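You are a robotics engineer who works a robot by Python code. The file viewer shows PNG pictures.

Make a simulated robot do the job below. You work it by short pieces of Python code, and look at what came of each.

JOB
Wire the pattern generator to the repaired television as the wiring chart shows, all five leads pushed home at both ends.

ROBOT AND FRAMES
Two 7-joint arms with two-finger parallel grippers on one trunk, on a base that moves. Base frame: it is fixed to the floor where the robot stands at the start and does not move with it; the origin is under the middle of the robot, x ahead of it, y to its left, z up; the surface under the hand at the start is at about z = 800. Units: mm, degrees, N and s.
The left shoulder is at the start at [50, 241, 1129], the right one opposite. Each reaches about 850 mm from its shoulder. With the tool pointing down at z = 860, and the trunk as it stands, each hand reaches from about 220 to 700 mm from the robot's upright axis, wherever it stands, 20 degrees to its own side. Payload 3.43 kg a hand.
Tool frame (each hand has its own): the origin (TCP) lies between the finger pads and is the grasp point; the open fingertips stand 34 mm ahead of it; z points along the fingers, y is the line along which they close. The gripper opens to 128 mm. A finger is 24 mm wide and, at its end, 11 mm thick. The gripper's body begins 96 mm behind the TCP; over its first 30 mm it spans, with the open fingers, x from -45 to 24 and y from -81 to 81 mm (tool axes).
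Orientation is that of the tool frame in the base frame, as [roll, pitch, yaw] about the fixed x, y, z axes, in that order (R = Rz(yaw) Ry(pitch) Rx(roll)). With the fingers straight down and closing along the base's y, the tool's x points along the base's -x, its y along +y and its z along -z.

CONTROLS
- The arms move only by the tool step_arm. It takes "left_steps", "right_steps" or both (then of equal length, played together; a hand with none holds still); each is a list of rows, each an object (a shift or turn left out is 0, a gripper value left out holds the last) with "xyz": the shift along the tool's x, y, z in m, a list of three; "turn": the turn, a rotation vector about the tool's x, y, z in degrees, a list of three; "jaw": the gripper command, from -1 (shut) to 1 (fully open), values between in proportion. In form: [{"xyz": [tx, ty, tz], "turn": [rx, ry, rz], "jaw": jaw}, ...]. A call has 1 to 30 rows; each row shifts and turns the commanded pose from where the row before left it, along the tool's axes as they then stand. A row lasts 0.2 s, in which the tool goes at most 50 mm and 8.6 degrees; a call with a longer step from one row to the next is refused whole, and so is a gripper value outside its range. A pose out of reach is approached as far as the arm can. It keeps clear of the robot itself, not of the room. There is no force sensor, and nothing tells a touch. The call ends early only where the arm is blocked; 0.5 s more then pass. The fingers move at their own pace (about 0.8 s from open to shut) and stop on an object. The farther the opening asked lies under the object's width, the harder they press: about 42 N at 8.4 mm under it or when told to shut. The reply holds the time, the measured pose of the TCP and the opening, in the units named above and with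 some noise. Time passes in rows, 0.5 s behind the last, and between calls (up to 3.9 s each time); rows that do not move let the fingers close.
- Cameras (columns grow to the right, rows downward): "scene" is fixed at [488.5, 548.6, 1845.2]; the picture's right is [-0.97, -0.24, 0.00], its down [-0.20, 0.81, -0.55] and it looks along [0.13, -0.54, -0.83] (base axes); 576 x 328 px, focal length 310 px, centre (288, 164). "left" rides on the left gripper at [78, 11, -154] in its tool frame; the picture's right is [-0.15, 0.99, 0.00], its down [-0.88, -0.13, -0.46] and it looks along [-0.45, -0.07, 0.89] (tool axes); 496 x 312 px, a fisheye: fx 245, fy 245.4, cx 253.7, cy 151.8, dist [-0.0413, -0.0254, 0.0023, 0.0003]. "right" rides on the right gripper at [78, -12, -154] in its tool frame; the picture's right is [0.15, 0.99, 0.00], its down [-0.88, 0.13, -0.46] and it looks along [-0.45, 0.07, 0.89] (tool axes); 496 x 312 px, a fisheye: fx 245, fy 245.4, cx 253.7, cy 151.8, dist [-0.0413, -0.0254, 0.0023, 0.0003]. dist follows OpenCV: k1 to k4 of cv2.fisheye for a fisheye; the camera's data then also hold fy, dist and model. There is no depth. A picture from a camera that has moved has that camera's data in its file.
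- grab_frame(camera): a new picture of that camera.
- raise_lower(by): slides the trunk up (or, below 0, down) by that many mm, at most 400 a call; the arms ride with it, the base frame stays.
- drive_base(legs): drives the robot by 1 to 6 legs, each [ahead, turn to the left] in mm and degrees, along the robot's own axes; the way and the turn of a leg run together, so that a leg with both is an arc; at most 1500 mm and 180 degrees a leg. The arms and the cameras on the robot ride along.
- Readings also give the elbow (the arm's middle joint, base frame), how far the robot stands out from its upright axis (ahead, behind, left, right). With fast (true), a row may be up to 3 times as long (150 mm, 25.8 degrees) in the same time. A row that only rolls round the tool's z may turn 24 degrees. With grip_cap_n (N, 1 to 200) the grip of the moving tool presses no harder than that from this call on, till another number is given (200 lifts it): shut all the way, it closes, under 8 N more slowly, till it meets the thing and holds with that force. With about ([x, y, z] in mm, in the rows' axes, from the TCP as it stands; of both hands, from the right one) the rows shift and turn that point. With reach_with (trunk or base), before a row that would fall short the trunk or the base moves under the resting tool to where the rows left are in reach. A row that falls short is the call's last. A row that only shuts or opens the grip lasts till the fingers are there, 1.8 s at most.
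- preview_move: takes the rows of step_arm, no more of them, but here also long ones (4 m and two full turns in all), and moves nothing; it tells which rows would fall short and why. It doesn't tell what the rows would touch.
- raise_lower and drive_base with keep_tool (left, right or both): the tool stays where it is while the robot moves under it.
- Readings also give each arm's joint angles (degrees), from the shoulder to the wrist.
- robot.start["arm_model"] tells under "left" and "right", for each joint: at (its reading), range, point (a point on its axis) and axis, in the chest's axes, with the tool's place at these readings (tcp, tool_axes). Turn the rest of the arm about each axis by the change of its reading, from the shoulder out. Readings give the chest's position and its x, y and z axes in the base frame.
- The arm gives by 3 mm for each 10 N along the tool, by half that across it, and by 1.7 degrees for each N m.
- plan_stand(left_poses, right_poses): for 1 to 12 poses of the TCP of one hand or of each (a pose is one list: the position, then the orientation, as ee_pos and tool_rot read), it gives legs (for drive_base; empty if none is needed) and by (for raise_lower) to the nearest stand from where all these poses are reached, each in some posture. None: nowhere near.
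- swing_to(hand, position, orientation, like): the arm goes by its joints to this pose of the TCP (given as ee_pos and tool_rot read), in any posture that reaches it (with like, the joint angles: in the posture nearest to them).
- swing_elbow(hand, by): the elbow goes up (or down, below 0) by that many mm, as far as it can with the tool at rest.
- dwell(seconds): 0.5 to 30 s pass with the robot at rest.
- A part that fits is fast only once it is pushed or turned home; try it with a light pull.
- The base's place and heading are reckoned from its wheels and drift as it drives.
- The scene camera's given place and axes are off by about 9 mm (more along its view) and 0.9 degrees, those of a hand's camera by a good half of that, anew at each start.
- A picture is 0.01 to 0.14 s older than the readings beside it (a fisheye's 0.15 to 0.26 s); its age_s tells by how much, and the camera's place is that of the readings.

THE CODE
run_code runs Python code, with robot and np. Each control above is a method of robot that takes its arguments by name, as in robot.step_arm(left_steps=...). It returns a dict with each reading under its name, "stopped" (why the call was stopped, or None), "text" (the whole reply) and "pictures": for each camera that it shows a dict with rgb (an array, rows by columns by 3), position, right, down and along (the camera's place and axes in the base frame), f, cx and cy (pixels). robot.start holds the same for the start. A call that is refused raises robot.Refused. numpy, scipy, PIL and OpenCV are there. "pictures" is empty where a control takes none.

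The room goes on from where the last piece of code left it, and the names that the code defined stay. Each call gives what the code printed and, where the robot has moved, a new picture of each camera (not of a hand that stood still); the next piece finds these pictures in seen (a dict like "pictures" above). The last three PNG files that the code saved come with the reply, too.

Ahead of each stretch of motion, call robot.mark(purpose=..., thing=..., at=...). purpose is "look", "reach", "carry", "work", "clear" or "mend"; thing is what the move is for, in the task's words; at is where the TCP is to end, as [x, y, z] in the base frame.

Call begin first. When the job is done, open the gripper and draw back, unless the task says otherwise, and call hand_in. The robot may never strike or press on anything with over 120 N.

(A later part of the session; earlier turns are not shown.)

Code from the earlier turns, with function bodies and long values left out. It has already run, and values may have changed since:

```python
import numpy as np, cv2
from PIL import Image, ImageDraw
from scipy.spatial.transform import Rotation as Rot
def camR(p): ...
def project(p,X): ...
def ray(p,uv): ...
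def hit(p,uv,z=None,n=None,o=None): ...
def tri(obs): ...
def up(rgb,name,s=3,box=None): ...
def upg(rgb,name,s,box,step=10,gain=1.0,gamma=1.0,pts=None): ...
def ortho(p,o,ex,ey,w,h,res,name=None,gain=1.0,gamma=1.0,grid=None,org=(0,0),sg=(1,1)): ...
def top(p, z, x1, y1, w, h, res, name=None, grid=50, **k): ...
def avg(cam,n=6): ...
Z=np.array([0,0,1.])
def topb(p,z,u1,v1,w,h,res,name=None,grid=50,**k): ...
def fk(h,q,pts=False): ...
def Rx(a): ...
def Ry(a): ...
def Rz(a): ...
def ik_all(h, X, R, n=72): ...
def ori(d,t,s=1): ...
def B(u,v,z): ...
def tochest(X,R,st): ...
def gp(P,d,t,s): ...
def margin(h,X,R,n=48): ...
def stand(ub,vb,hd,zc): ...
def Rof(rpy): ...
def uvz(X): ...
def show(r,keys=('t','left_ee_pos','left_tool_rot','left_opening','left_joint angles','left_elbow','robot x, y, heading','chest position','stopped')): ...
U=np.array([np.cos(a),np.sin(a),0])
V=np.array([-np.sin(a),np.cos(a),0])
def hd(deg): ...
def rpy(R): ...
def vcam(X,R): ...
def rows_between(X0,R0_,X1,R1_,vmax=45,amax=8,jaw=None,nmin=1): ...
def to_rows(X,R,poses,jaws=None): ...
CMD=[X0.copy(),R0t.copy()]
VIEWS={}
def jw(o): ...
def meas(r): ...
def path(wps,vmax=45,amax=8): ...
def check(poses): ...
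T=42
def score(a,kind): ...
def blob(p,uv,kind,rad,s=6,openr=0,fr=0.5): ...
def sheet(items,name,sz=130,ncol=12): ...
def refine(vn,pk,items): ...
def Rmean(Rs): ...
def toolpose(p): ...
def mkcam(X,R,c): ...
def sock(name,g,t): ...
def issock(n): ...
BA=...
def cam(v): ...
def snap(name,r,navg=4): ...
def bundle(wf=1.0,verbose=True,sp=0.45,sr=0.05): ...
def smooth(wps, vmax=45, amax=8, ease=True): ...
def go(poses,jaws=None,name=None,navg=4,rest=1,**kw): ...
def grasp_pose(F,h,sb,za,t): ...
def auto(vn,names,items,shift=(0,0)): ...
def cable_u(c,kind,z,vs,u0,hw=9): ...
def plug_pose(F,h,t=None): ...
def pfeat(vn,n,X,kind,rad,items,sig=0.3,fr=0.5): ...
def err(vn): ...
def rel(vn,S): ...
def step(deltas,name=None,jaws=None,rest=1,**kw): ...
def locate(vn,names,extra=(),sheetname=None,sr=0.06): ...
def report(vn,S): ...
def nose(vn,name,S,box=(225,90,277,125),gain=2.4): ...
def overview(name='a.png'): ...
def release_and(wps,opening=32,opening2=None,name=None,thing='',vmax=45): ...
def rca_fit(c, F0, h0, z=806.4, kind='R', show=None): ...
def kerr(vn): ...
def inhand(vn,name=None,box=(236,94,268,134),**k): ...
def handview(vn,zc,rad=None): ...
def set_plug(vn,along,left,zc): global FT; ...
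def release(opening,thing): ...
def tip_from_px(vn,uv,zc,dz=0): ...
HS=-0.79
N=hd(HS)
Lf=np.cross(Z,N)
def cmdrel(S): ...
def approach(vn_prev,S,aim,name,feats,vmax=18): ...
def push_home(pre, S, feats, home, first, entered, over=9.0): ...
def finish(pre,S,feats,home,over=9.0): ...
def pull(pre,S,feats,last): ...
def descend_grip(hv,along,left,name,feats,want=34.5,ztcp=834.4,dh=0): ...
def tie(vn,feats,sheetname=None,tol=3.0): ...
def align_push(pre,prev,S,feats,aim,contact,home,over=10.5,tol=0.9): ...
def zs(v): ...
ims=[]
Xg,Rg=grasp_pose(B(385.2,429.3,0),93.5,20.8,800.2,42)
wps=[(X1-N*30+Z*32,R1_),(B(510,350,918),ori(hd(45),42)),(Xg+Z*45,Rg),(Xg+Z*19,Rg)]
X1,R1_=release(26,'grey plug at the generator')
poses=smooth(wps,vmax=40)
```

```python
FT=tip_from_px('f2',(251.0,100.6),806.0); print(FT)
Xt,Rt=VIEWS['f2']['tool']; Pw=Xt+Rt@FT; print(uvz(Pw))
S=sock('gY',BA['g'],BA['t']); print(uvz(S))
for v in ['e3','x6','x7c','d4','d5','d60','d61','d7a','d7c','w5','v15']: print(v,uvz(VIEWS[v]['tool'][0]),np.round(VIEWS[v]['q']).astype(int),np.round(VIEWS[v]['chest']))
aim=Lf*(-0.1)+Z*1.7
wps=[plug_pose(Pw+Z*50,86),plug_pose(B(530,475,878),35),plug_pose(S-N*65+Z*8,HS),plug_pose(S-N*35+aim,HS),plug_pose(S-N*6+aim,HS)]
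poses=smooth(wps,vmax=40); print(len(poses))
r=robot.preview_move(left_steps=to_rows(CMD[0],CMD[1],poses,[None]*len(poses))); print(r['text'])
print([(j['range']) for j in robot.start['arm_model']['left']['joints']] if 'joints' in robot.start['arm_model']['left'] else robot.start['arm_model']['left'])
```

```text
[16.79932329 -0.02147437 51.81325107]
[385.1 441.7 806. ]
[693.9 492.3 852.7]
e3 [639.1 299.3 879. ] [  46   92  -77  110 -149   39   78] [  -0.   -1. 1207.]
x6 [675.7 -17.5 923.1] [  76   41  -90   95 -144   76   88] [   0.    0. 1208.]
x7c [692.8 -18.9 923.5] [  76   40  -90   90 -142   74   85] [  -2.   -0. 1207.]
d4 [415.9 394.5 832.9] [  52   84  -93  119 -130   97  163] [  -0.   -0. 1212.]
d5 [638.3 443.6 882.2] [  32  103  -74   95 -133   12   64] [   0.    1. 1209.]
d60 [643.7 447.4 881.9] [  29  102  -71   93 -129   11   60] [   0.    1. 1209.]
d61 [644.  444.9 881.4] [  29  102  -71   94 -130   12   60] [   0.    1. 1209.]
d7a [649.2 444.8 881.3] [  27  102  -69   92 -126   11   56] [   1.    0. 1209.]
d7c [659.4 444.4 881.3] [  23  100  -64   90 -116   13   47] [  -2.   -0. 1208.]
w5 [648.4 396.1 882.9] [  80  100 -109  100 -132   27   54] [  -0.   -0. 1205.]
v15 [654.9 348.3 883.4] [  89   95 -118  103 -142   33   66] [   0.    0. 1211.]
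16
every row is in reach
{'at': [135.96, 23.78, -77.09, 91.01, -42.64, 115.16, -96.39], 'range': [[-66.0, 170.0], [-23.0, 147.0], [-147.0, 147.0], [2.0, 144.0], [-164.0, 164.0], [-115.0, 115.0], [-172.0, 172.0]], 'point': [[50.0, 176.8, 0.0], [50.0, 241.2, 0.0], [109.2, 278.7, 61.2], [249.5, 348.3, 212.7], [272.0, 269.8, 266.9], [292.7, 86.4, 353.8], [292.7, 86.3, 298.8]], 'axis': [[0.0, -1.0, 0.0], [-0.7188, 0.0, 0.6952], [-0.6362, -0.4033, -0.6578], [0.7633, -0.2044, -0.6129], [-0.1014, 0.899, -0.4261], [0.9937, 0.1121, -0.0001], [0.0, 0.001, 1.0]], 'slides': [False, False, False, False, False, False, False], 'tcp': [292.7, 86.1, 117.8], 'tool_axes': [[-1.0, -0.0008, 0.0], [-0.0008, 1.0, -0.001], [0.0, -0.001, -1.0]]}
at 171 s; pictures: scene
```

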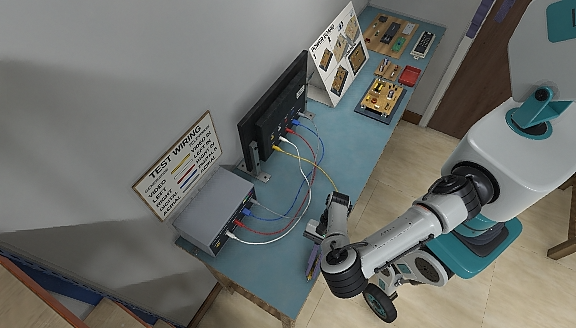

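```python
RB=Rz(np.radians(-41.85))
def chest_frame(v):
    p=VIEWS[v]; X,R=fk('left',np.array(p['q'])); Rc=p['tool'][1]@R.T; return p['tool'][0]-Rc@X,Rc
def ikstep(q,Xd,Rd,o,Rc,it=30):
    q=q.copy()
    for _ in range(it):
        X,R,P,A=fk('left',q,True)
        e=np.r_[(Rc.T@(Xd-o)-X)/300,Rot.from_matrix(Rc.T@Rd@R.T).as_rotvec()]
        J=np.vstack([np.cross(A,X-P).T/300,A.T])
        q+=np.degrees(np.clip(J.T@np.linalg.solve(J@J.T+1e-5*np.eye(6),e),-.1,.1))
        if np.linalg.norm(e)<1e-6: break
    return q,np.linalg.svd(J)[1][-1],P
o,Rc=chest_frame('f2'); q=np.array(VIEWS['f2']['q'],float)
for X,R in poses+[plug_pose(S+N*a+aim,HS) for a in(0,7,14,24)]:
    q,s,P=ikstep(q,X,R,o,Rc); print(uvz(X),q.round(0),round(s,3),uvz(o+Rc@P[3]))
print('white')
for v in ['d5','d7c']:
    o2,Rc2=chest_frame(v); q,s,P=ikstep(np.array(VIEWS[v]['q'],float),*VIEWS[v]['tool'],o2,Rc2); print(q.round(),s,uvz(o2+Rc2@P[3]))
```

```text
[387.7 394.5 846.4] [  38.   88.  -80.  127. -131.   99.  166.] 0.463 [ 296.4  469.9 1185.5]
[385.8 395.8 873.5] [  39.   93.  -79.  133. -132.  100.  162.] 0.428 [ 283.3  477.5 1205.3]
[395.8 401.5 886.1] [  39.   96.  -79.  136. -136.   98.  155.] 0.407 [ 271.6  482.6 1221. ]
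[412.2 409.5 889.4] [  38.  100.  -79.  136. -141.   92.  149.] 0.396 [ 261.5  485.8 1234.5]
[428.6 417.4 892.7] [  38.  103.  -80.  136. -145.   86.  142.] 0.388 [ 250.3  488.2 1249.6]
[444.9 425.4 895.9] [  37.  107.  -81.  135. -150.   78.  136.] 0.361 [ 238.4  489.5 1265.4]
[461.3 433.3 899.2] [  36.  110.  -81.  134. -154.   69.  131.] 0.33 [ 226.7  489.5 1280.7]
[477.7 441.3 902.5] [  36.  114.  -82.  132. -157.   60.  126.] 0.298 [ 215.8  488.5 1294.3]
[494.9 449.8 903.7] [  35.  116.  -84.  129. -161.   50.  121.] 0.267 [ 208.   487.2 1303.8]
[513.7 459.3 901. ] [  35.  117.  -85.  124. -164.   40.  117.] 0.237 [ 205.4  486.6 1307.1]
[532.9 469.  897.3] [  35.  116.  -86.  118. -168.   29.  113.] 0.206 [ 206.3  486.8 1306.1]
[552.1 478.8 893.6] [  35.  115.  -86.  111. -171.   19.  110.] 0.177 [ 209.9  487.7 1301.1]
[571.7 488.2 889.9] [  36.  113.  -87.  103. -175.    8.  108.] 0.154 [ 216.6  489.1 1291.6]
[598.8 493.1 884.8] [  31.  109.  -82.   95. -174.    2.  106.] 0.13 [ 236.3  486.8 1280.3]
[629.2 493.  881.8] [  16.  106.  -68.   89. -172.   -0.  106.] 0.114 [ 263.9  478.3 1274.1]
[640.7 492.9 881.7] [   9.  105.  -61.   86. -171.   -1.  107.] 0.114 [ 274.3  474.1 1272.5]
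[646.7 492.8 881.7] [   5.  105.  -57.   85. -171.   -2.  108.] 0.115 [ 279.6  471.8 1271.6]
[653.7 492.7 881.7] [   0.  105.  -53.   84. -171.   -2.  109.] 0.118 [ 285.7  469.  1270.5]
[660.7 492.6 881.7] [  -5.  105.  -48.   82. -171.   -3.  110.] 0.122 [ 291.8  466.1 1269.2]
[670.7 492.5 881.7] [ -12.  104.  -41.   80. -171.   -4.  111.] 0.13 [ 300.3  461.8 1267.1]
white
[  32.  103.  -74.   95. -133.   12.   64.] 0.0885185873441456 [ 256.2  484.6 1253.9]
[  23.  100.  -64.   90. -116.   13.   47.] 0.07952928959074132 [ 269.9  480.  1244.7]
at 171 s; pictures: none, as the robot has not moved
```

```python
def rolled(F,h,phi):
    R=Rot.from_rotvec(hd(h)*np.radians(phi)).as_matrix()@ori(hd(h),T); return np.asarray(F)-R@FT,R
for phi in (14,):
    aimv=(-0.1-1.7*np.sin(np.radians(phi))*0.5,1.65); aim=Lf*aimv[0]+Z*aimv[1]
    wps=[plug_pose(Pw+Z*50,86),rolled(B(530,478,878),35,phi*.6),rolled(S-N*65+Z*8,HS,phi),rolled(S-N*35+aim,HS,phi),rolled(S-N*6+aim,HS,phi)]
    poses=smooth(wps,vmax=40); print(len(poses),aimv); check(poses)
    q=np.array(VIEWS['f2']['q'],float)
    for X,R in poses+[rolled(S+N*a+aim,HS,phi) for a in(0,7,14,24)]:
        q,s,P=ikstep(q,X,R,o,Rc); print(uvz(X),uvz(X+R@FT),q.round(0),round(s,3))
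X,R=poses[-1]
# which landmarks would be in the picture
cc=dict(cam('e3')); Xe,Re=VIEWS['e3'].get('tool2'); D=R@Re.T
for k in('right','down','along'): cc[k]=D@np.array(cc[k])
cc['position']=X+D@(np.array(cc['position'])-Xe)
for f in ['gY','cY','cB','b1','s1l']:
    print(f,project(cc,sock(f,BA['g'],BA['t']) if issock(f) else BA['pts'][f]).round())
print(list(BA['pts']))
```

```text
16 (np.float64(-0.30563361125971755), 1.65)
[387.7 394.5 846.7] [386.3 441.7 819.4] [  38.   88.  -80.  127. -131.   99.  166.] 0.463
[385.9 395.9 874. ] [388.8 443.  846.8] [  39.   93.  -79.  133. -132.  100.  161.] 0.428
[396.5 401.7 886.1] [404.8 448.3 859.2] [  39.   96.  -79.  135. -135.   99.  154.] 0.411
[413.2 409.6 889.4] [427.1 455.  862.7] [  39.   98.  -79.  135. -139.   95.  147.] 0.405
[429.9 417.5 892.6] [449.1 461.  866.2] [  38.  101.  -79.  134. -143.   90.  139.] 0.399
[446.6 425.4 895.8] [470.9 466.3 869.4] [  37.  103.  -79.  134. -147.   84.  132.] 0.389
[463.2 433.3 899.1] [492.3 471.  872.6] [  36.  106.  -79.  133. -150.   77.  125.] 0.365
[479.9 441.2 902.3] [513.2 475.  875.6] [  35.  109.  -79.  131. -152.   69.  118.] 0.337
[497.1 449.2 903.4] [534.2 478.8 876.6] [  35.  111.  -79.  128. -154.   61.  112.] 0.309
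[515.4 457.4 900.6] [555.8 482.5 874. ] [  34.  112.  -80.  125. -158.   53.  107.] 0.282
[533.9 465.8 896.8] [577.2 485.8 870.4] [  33.  112.  -81.  120. -161.   44.  102.] 0.252
[552.5 474.1 893.1] [597.8 488.8 866.7] [  32.  112.  -81.  115. -165.   36.   98.] 0.22
[571.3 482.2 889.2] [618.1 491.6 862.9] [  32.  111.  -81.  109. -168.   27.   94.] 0.187
[597.9 486.4 884.1] [645.1 492.6 857.7] [  29.  108.  -78.  103. -165.   21.   88.] 0.158
[628.9 486.2 880.9] [676.1 492.2 854.5] [  22.  104.  -69.   96. -157.   20.   80.] 0.14
[640.6 486.1 880.8] [687.9 492.  854.3] [  20.  103.  -65.   94. -153.   20.   76.] 0.134
[646.6 486.  880.8] [693.9 492.  854.3] [  18.  102.  -63.   93. -150.   20.   73.] 0.131
[653.6 485.9 880.8] [700.9 491.9 854.3] [  17.  101.  -61.   91. -147.   20.   70.] 0.128
[660.6 485.8 880.8] [707.9 491.8 854.3] [  16.  100.  -58.   90. -144.   20.   66.] 0.126
[670.6 485.7 880.8] [717.9 491.6 854.3] [  14.   99.  -55.   88. -140.   20.   61.] 0.124
gY [251.  95.]
cY [443.  30.]
cB [473.  31.]
b1 [491.  58.]
s1l [494.  13.]
['b2', 'pB1', 'pB2', 's1l', 's1u', 's2l', 'b1', 'cB', 'cY']
at 171 s; pictures: scene
```

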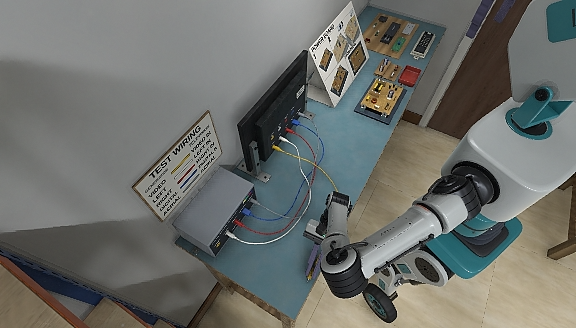

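```python
robot.mark(purpose='carry',thing='yellow lead, generator end, to the generator VIDEO socket',at=poses[-1][0].round().tolist())
go(poses,None,'f3',rest=2)
FY=['cY','cB','b1']
tie('f3',FY+['gY'],'b.png'); report('f3',S)
Image.fromarray(np.hstack([inhand('f2',box=(234,84,272,140),gain=1.2),inhand('f3',box=(234,84,272,140),gain=1.6,pts=[project(cam('f3'),S)])])).save('a.png')
```

```text
f3 t 175.1 tcp [641.1 485.2 878.3] err [ 0.5 -0.9 -2.5] rot err [-0.2  0.   0.2] open 10.8 q [  38  102  -79   94 -147   22   66] chest z 1206.6
 visual-kin [-0.9 -0.1 -0.1] [-0.  0.  0.] px rms 0.02
 face rel socket [-6.47 -1.16 -0.98] commanded [-6.   -0.31  1.65]
at 175 s; pictures: scene, left, b.png, a.png
```

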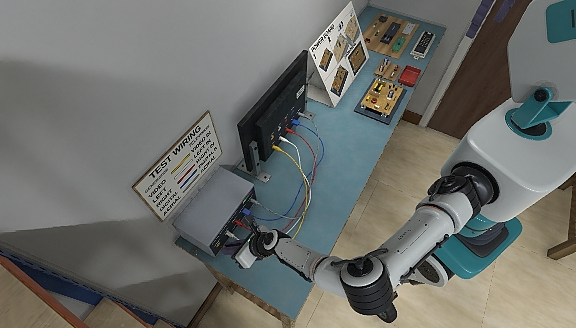

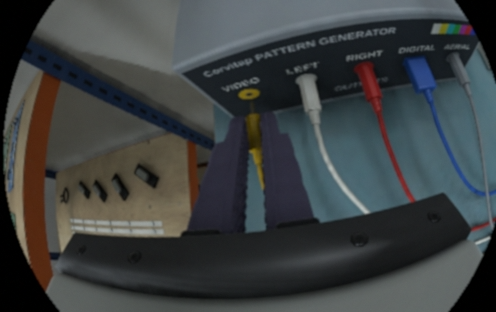

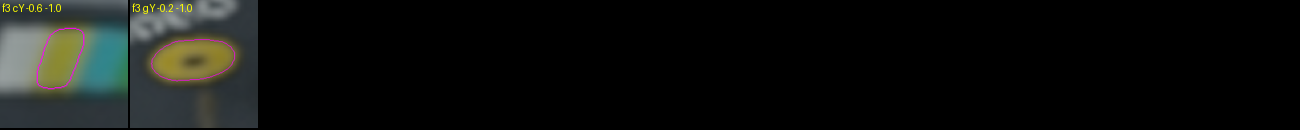

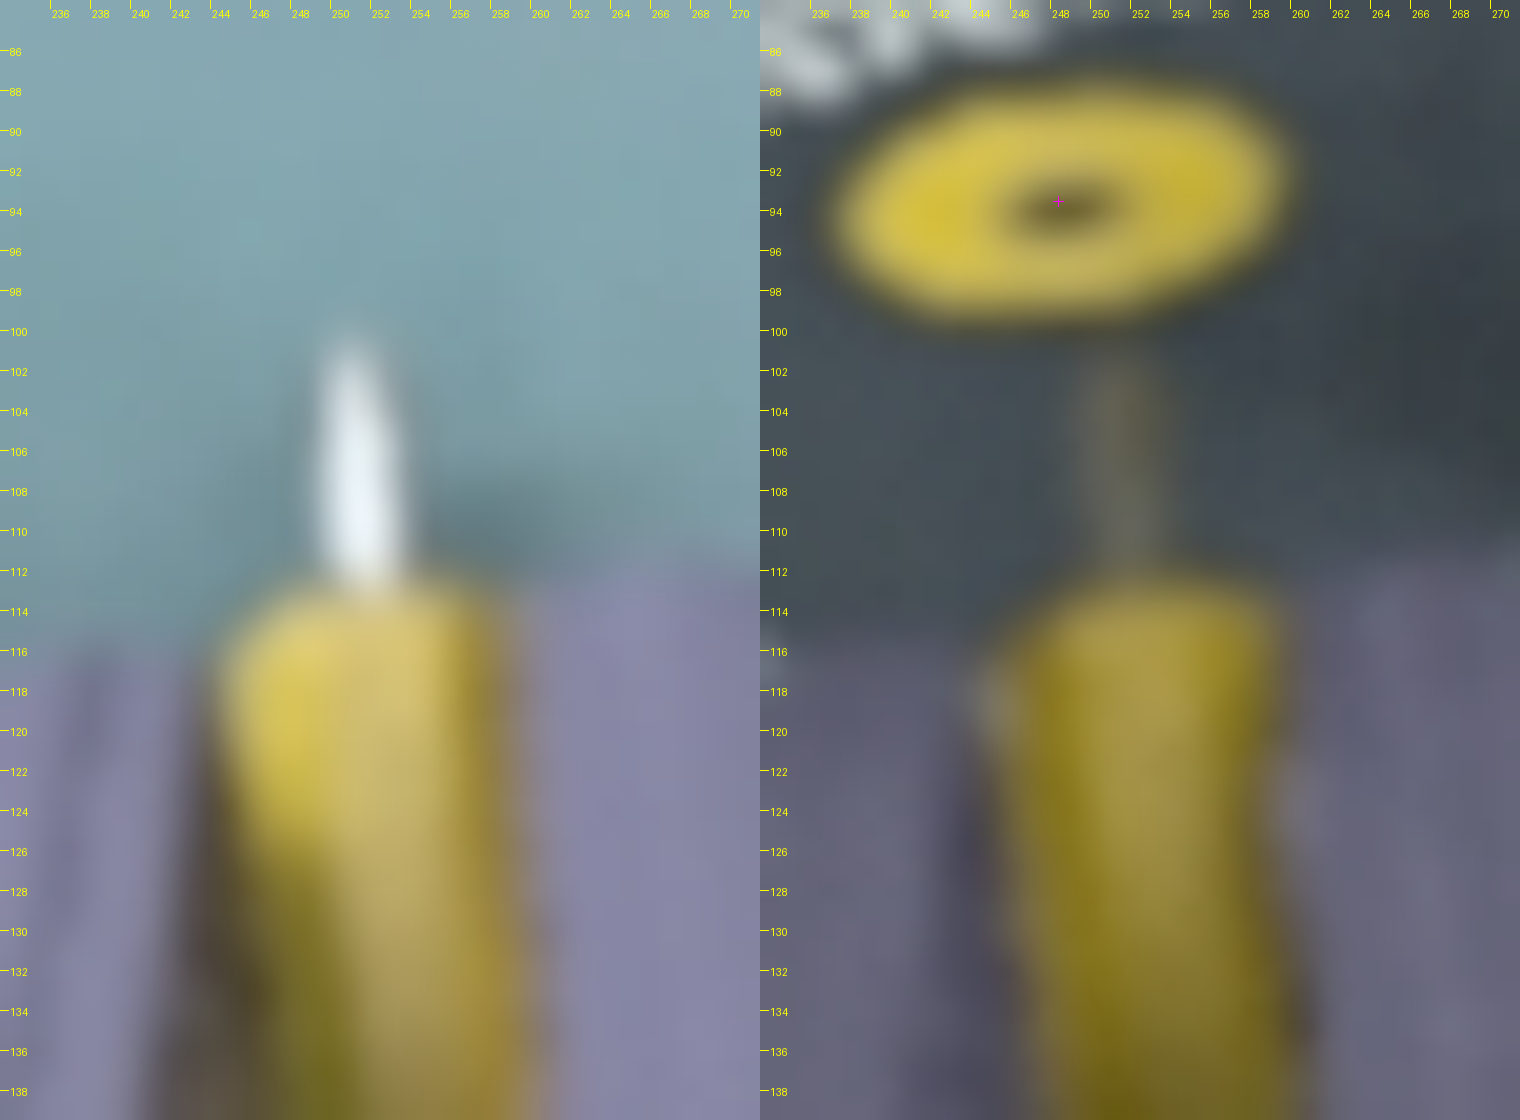

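```python
FT=tip_from_px('f2',(251.3,100.7),806.0)
robot.mark(purpose='work',thing='yellow plug into the generator VIDEO socket',at=(CMD[0]+N*20).round().tolist())
step([(1.3,0.4,1.1),(1.3,0.3,0.8),(1.2,0,0)],'f4',rest=2)
tie('f4',FY+['gY'],'b.png'); report('f4',S)
Image.fromarray(np.hstack([inhand(v,box=(234,84,272,140),gain=1.6,pts=[project(cam(v),S)]) for v in('d61','f4')])).save('a.png')
```

```text
f4 t 176.2 tcp [643.4 486.8 883.6] err [-1.   0.1  0.9] rot err [-0.2 -0.   0.3] open 10.8 q [  37  102  -77   94 -145   22   64] chest z 1206.6
 visual-kin [ 0.2 -0.3 -0.7] [-0.02  0.02  0.04] px rms 0.12
 face rel socket [-3.17  0.12  3.7 ] commanded [-2.33  0.17  3.49]
at 176 s; pictures: scene, left, b.png, a.png
```

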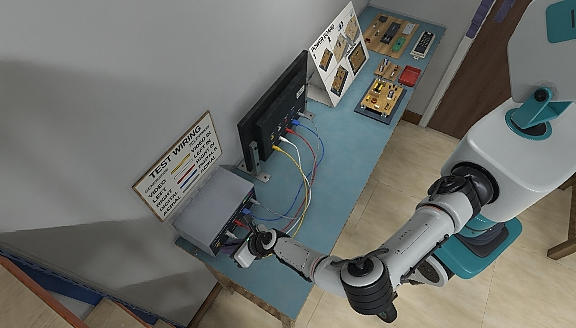

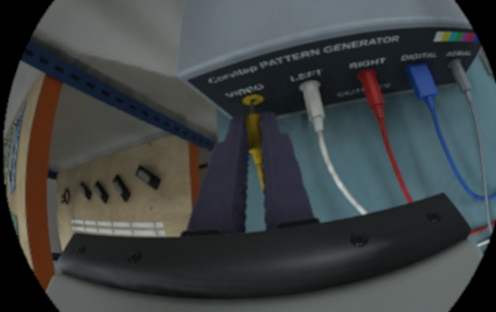

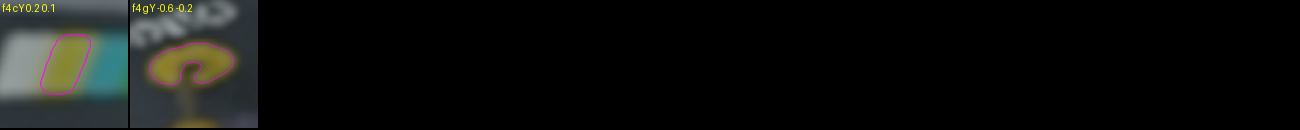

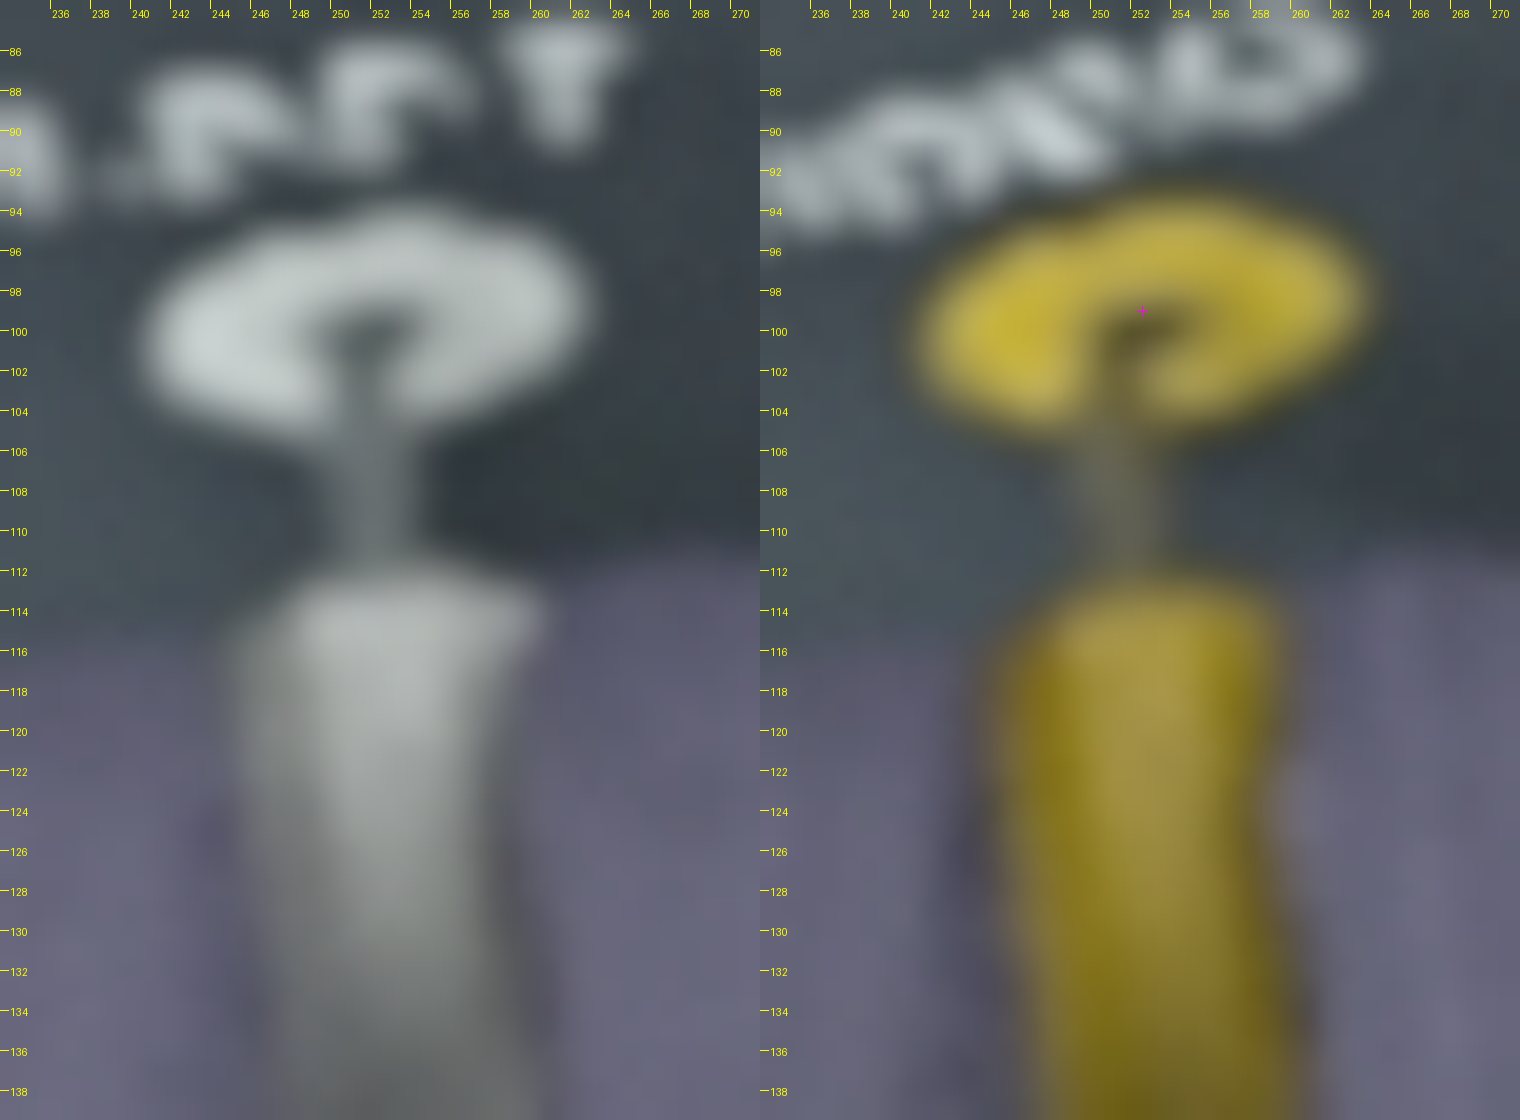

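```python
print(zs('f3'),zs('f4'))
ok=align_push('f5','f4',S,FY,(-0.3,1.75),0.2,13.3); print(ok)
```

```text
[879.4 877.1 878.3 878.3 878.2] [884.1 884.1 882.6 883.6 882.9]
f50 t 177.3 tcp [643.5 486.4 880.8] err [-2.3  0.1  0.1] rot err [-0.1  0.   0.3] open 10.8 q [  37  101  -78   94 -145   22   64] chest z 1206.6
 visual-kin [0.4 0.  0.3] [-0.  0.  0.] px rms 0.01
 face rel socket [-2.86 -0.04  1.88] commanded [-0.96 -0.26  1.54]
f5a t 178.6 tcp [652.3 485.8 881.3] err [-2.  -0.1  0.7] rot err [-0.2 -0.1  0.3] open 10.8 q [  36  100  -76   92 -142   22   61] chest z 1205.3
 visual-kin [ 0.1 -0.2  0.2] [-0.  0. -0.] px rms 0.01
 face rel socket [ 5.63 -0.73  2.4 ] commanded [ 7.6  -0.46  1.44]
f5b t 180.3 tcp [660.4 485.6 881.9] err [-7.6 -0.2  1.3] rot err [-0.2  0.5  0.2] open 10.8 q [  36   99  -74   90 -137   23   56] chest z 1206.6
 visual-kin [-0.3 -0.1 -0.1] [ 0. -0. -0.] px rms 0.0
 face rel socket [13.2  -0.84  2.21] commanded [21.3  -0.46  1.44]
f5c t 181.2 tcp [660.4 485.6 881.4] err [-10.6  -0.1   0.8] rot err [-0.2  1.   0.3] open 10.8 q [  35   99  -73   89 -136   23   54] chest z 1205.7
 visual-kin [-0.  -0.4  0.4] [-0.  0. -0.] px rms 0.01
 face rel socket [13.17 -0.99  1.74] commanded [24.3  -0.46  1.44]
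f5d t 182.3 tcp [658.5 485.7 881.3] err [ 0.9 -0.3  0.7] rot err [-0.2 -0.5  0.1] open 10.8 q [  36   99  -75   91 -142   22   60] chest z 1205.2
 visual-kin [1.1 0.4 0.2] [-0.  0.  0.] px rms 0.01
 face rel socket [13.04 -0.29  2.7 ] commanded [10.87 -0.46  1.44]
True
at 182 s; pictures: scene, left, a.png
```

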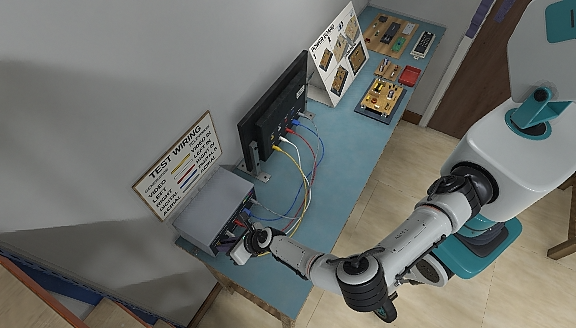

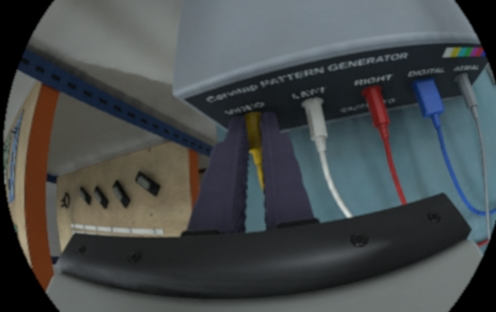

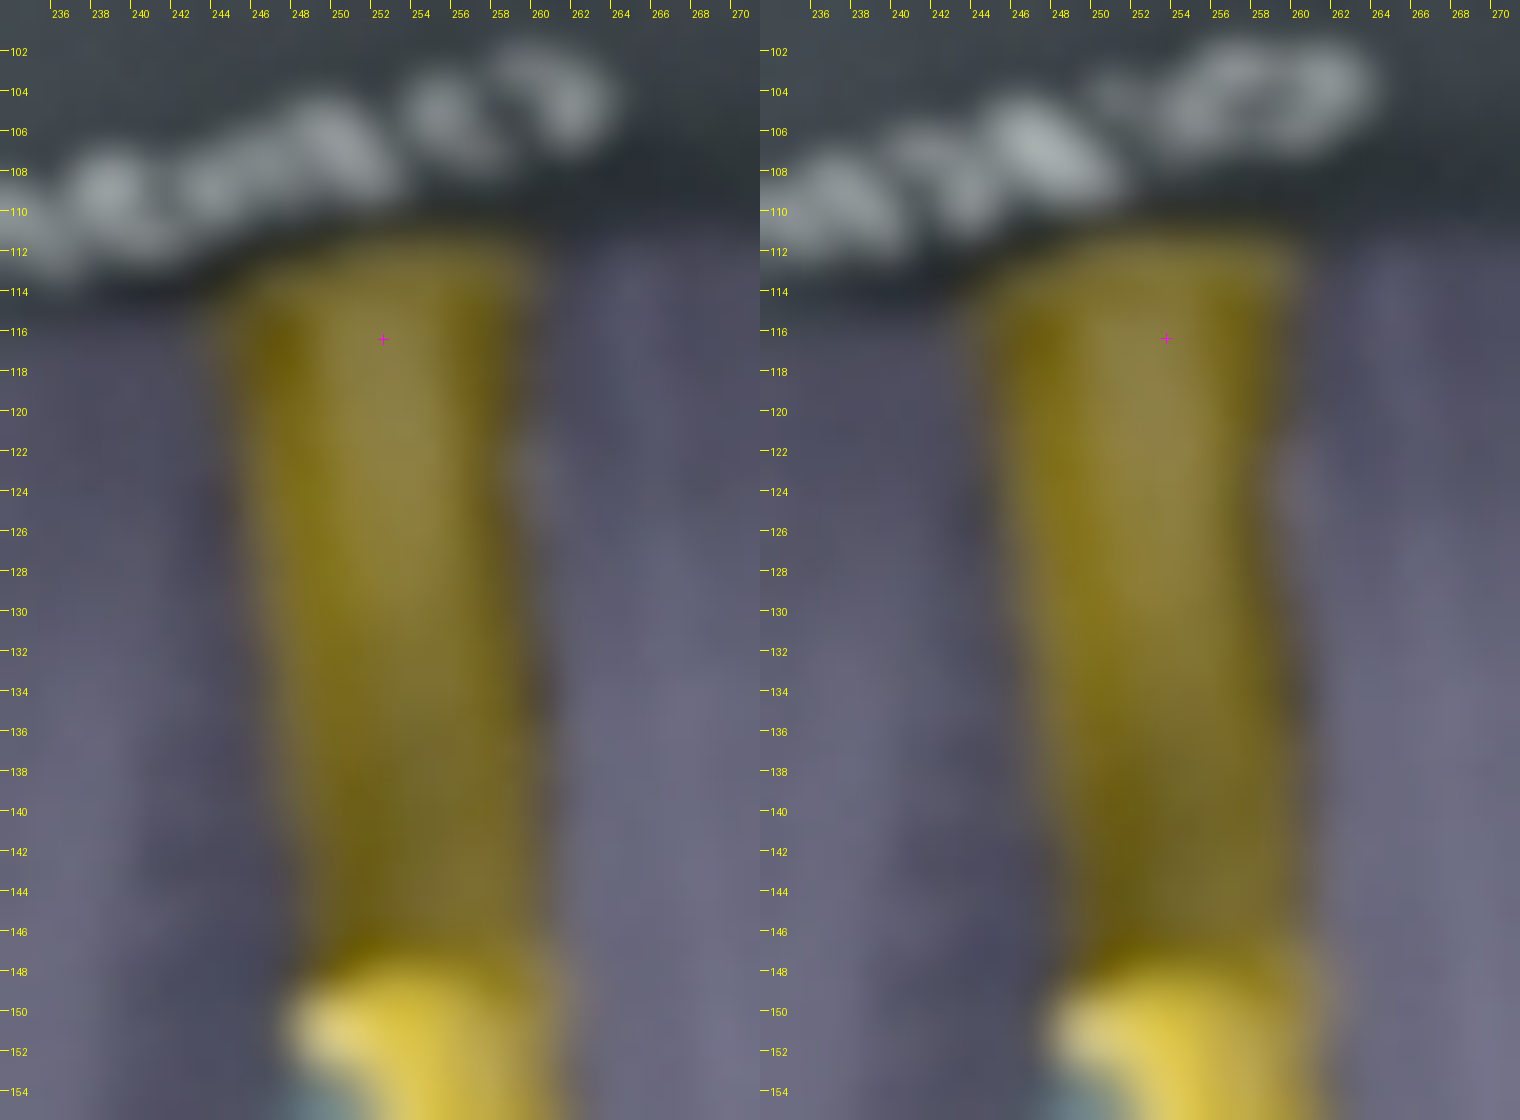

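```python
X1=CMD[0]+N*2; R1_=CMD[1]; up=Rot.from_rotvec(N*np.radians(14)).apply(Z)
Xe=B(520,290,1000); Re=ori(hd(-25),58)
wps=[(X1-N*30+up*36,R1_),(B(570,430,965),ori(hd(-8),48)),(Xe,Re)]
poses=smooth(wps,vmax=40); print(len(poses)); check(poses)
X1,R1_=release(26,'yellow plug at the generator')
robot.mark(purpose='clear',thing='hand clear of the leads',at=Xe.round().tolist())
poses=smooth(wps,vmax=40)
jaws=[None]*len(poses); k=[i for i,(X,R) in enumerate(poses) if X[2]>945][0]; jaws[k]=1.0
go(poses,jaws,'z1',rest=2,navg=8)
Image.fromarray(np.clip(VIEWS['z1']['rgb'],0,255).astype(np.uint8)).resize((1736,1092),Image.LANCZOS).save('a.png')
overview('b.png')
```

```text
9
None t 183.3 tcp [657.8 485.9 880.8] err [-1.9  0.1  0.2] rot err [-0.1  0.   0.1] open 25.8 q [  36   99  -75   90 -140   22   59] chest z 1205.1
z1 t 185.6 tcp [519.9 292.7 997.9] err [-0.1  2.7 -2.1] rot err [0.1 0.1 0.1] open 128.0 q [  73  129 -101  134 -139    9   42] chest z 1204.7
at 186 s; pictures: scene, left, a.png, b.png
```

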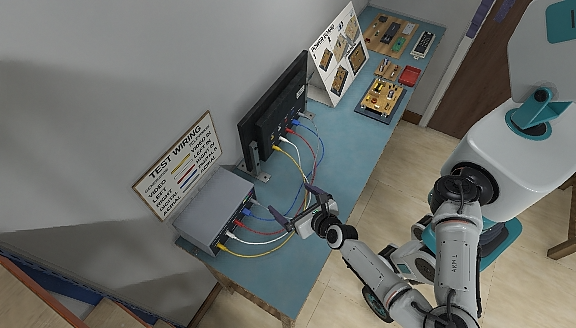

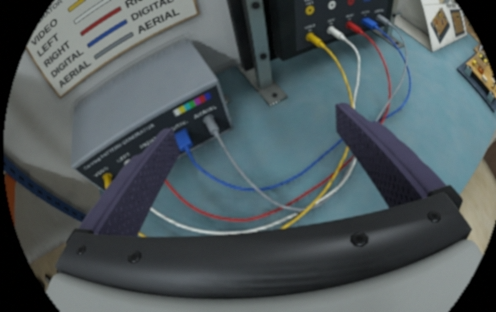

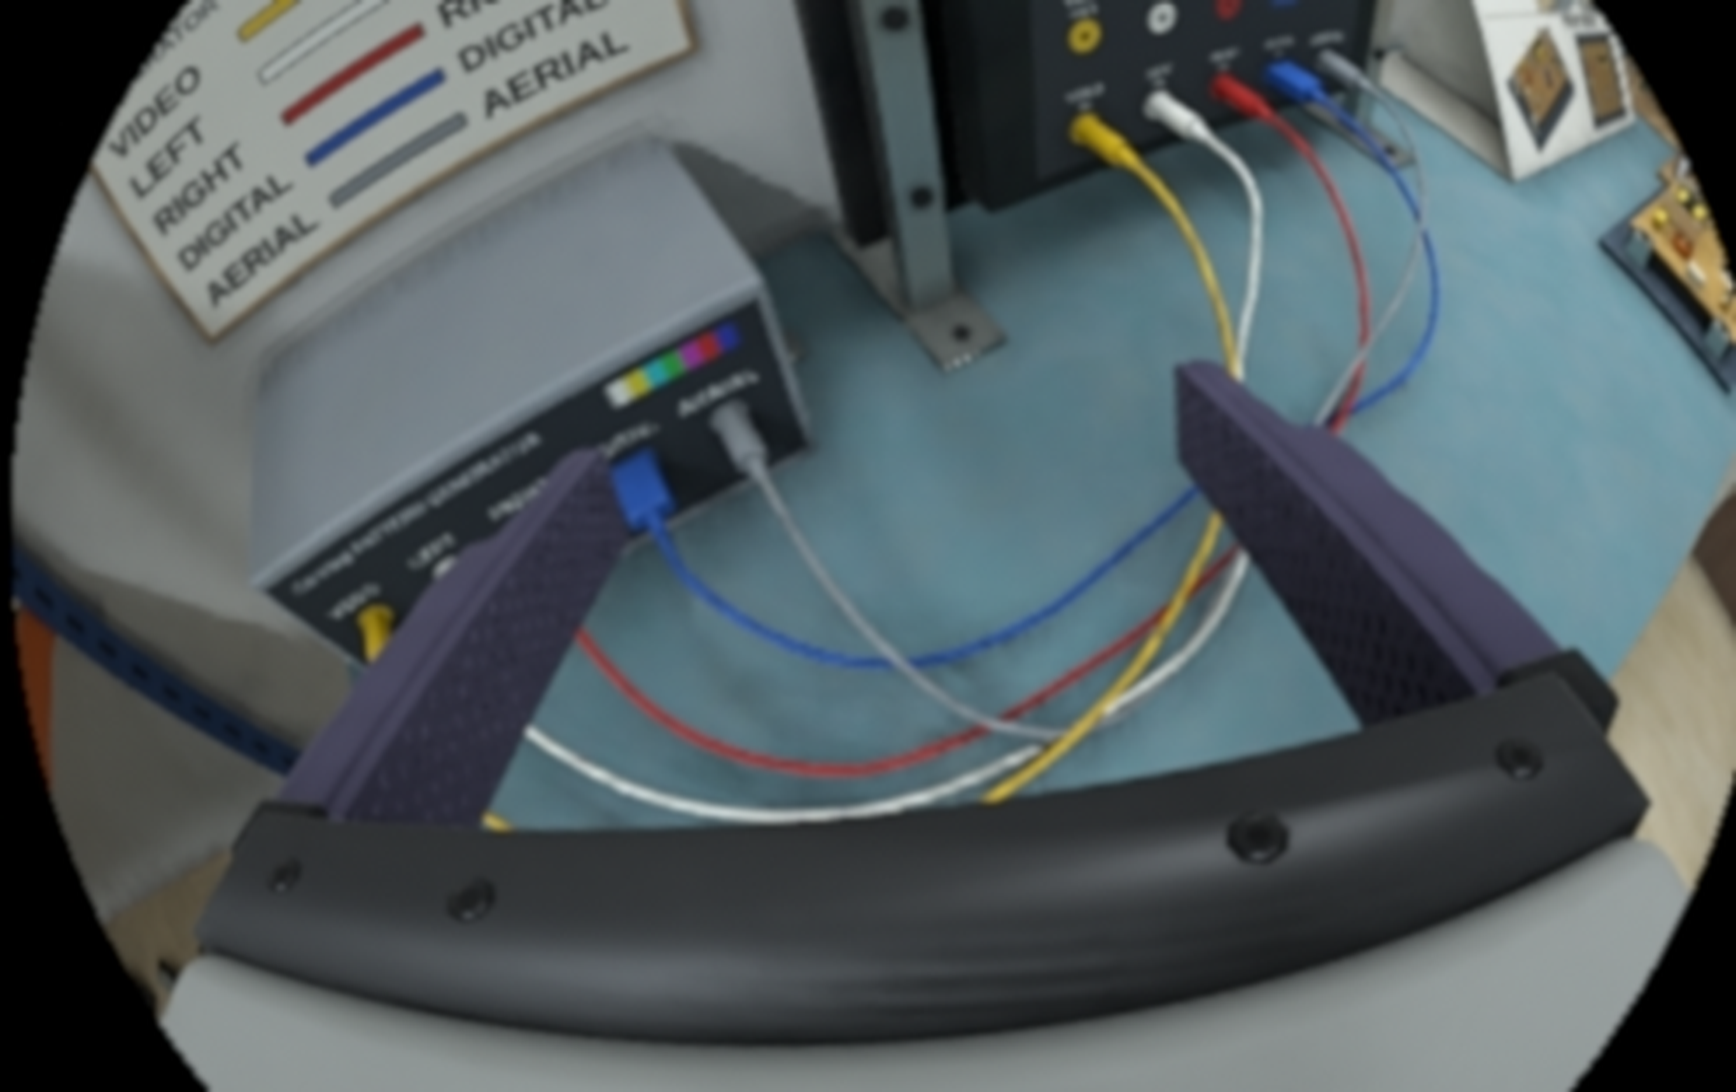

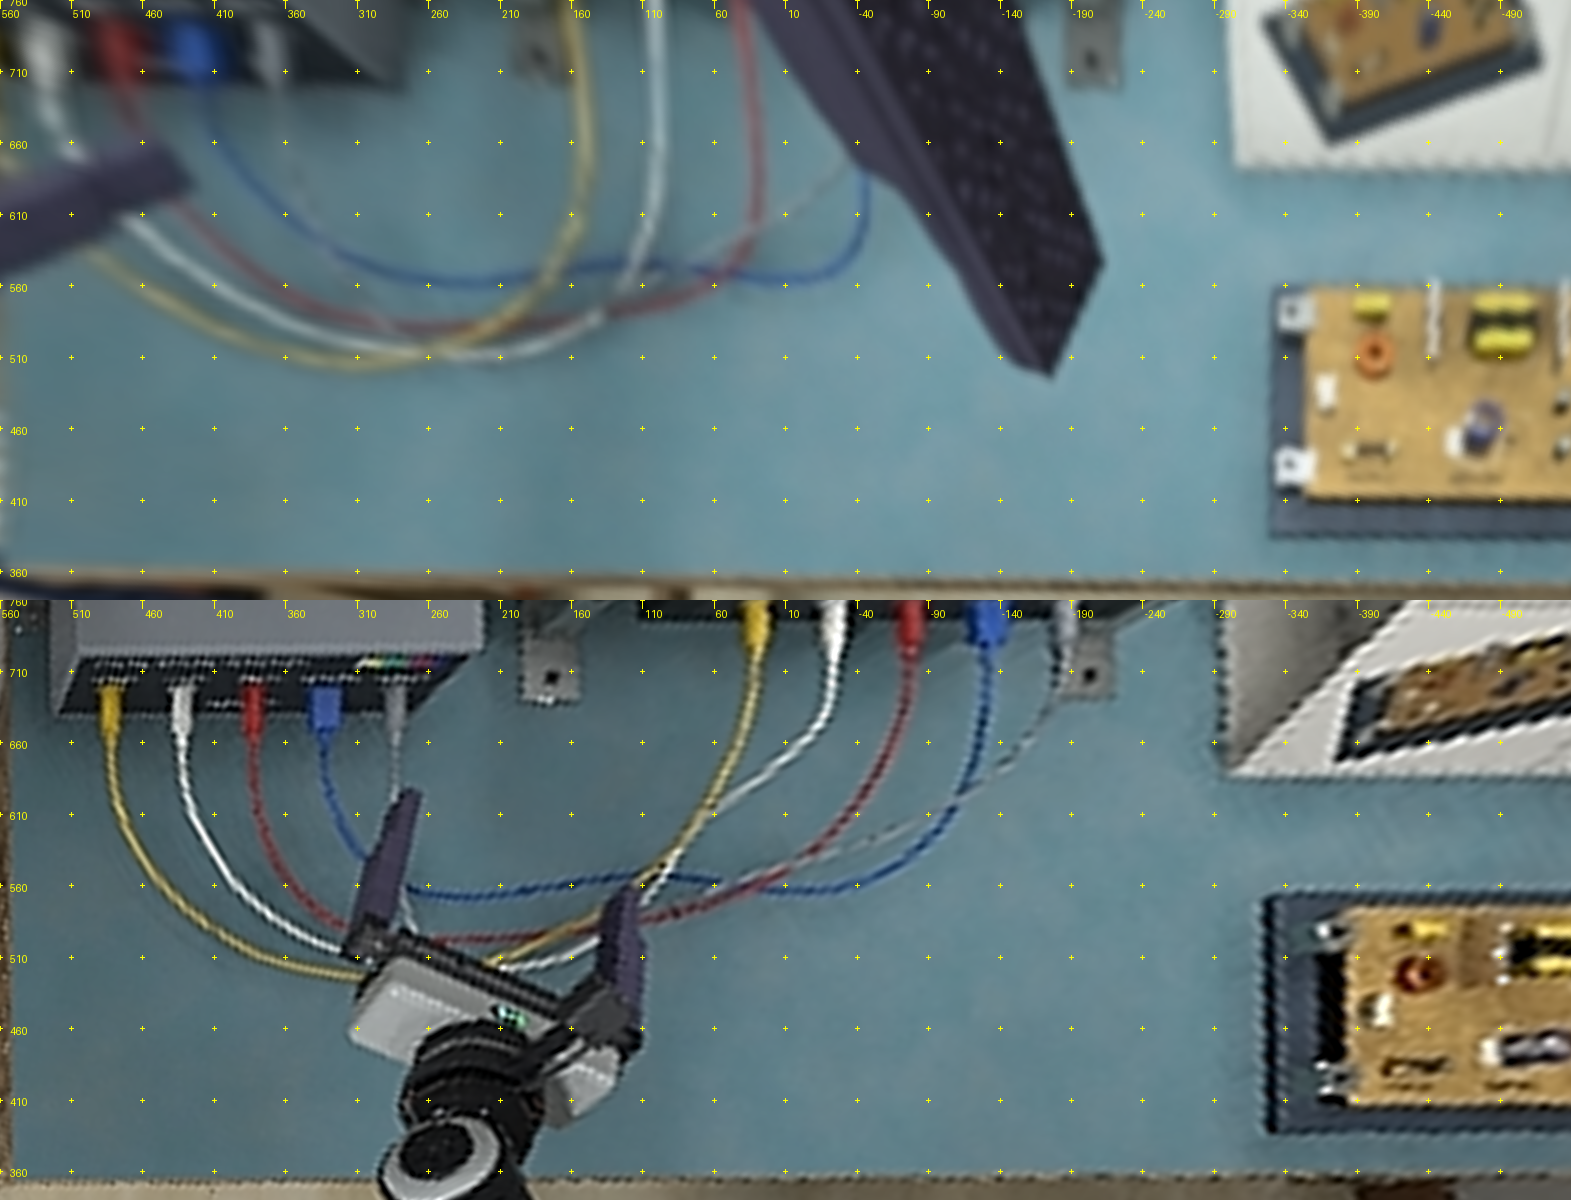

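```python
tie('z1',['cY','cB','b1','s1l','s1u','tYu'])
rows=[]
for vn,f in (('z1','tRl'),('z1','gR'),('f5d','gR')):
    C=sock(f,BA['g'],BA['t'])
    im=ortho(cam(vn),C+N*15+Lf*125,-Lf,-N,250,65,0.16,None,gamma=0.7,grid=10,org=(125,15),sg=(-1,-1))
    rows.append(np.array(im))
Image.fromarray(np.vstack(rows)).save('a.png')
s0=robot.start['pictures']['scene']['rgb']; s1=np.mean([robot.grab_frame(camera='scene')['pictures']['scene']['rgb'] for _ in range(4)],0).astype(np.uint8)
Image.fromarray(np.hstack([s0[:,150:460],s1[:,150:460]])).resize((1860,984),Image.LANCZOS).save('b.png')
```

```text
visual-kin [-0.2  0.7 -1. ] [-0.05  0.02  0.06] px rms 0.18
at 186 s; pictures: a.png, b.png
```

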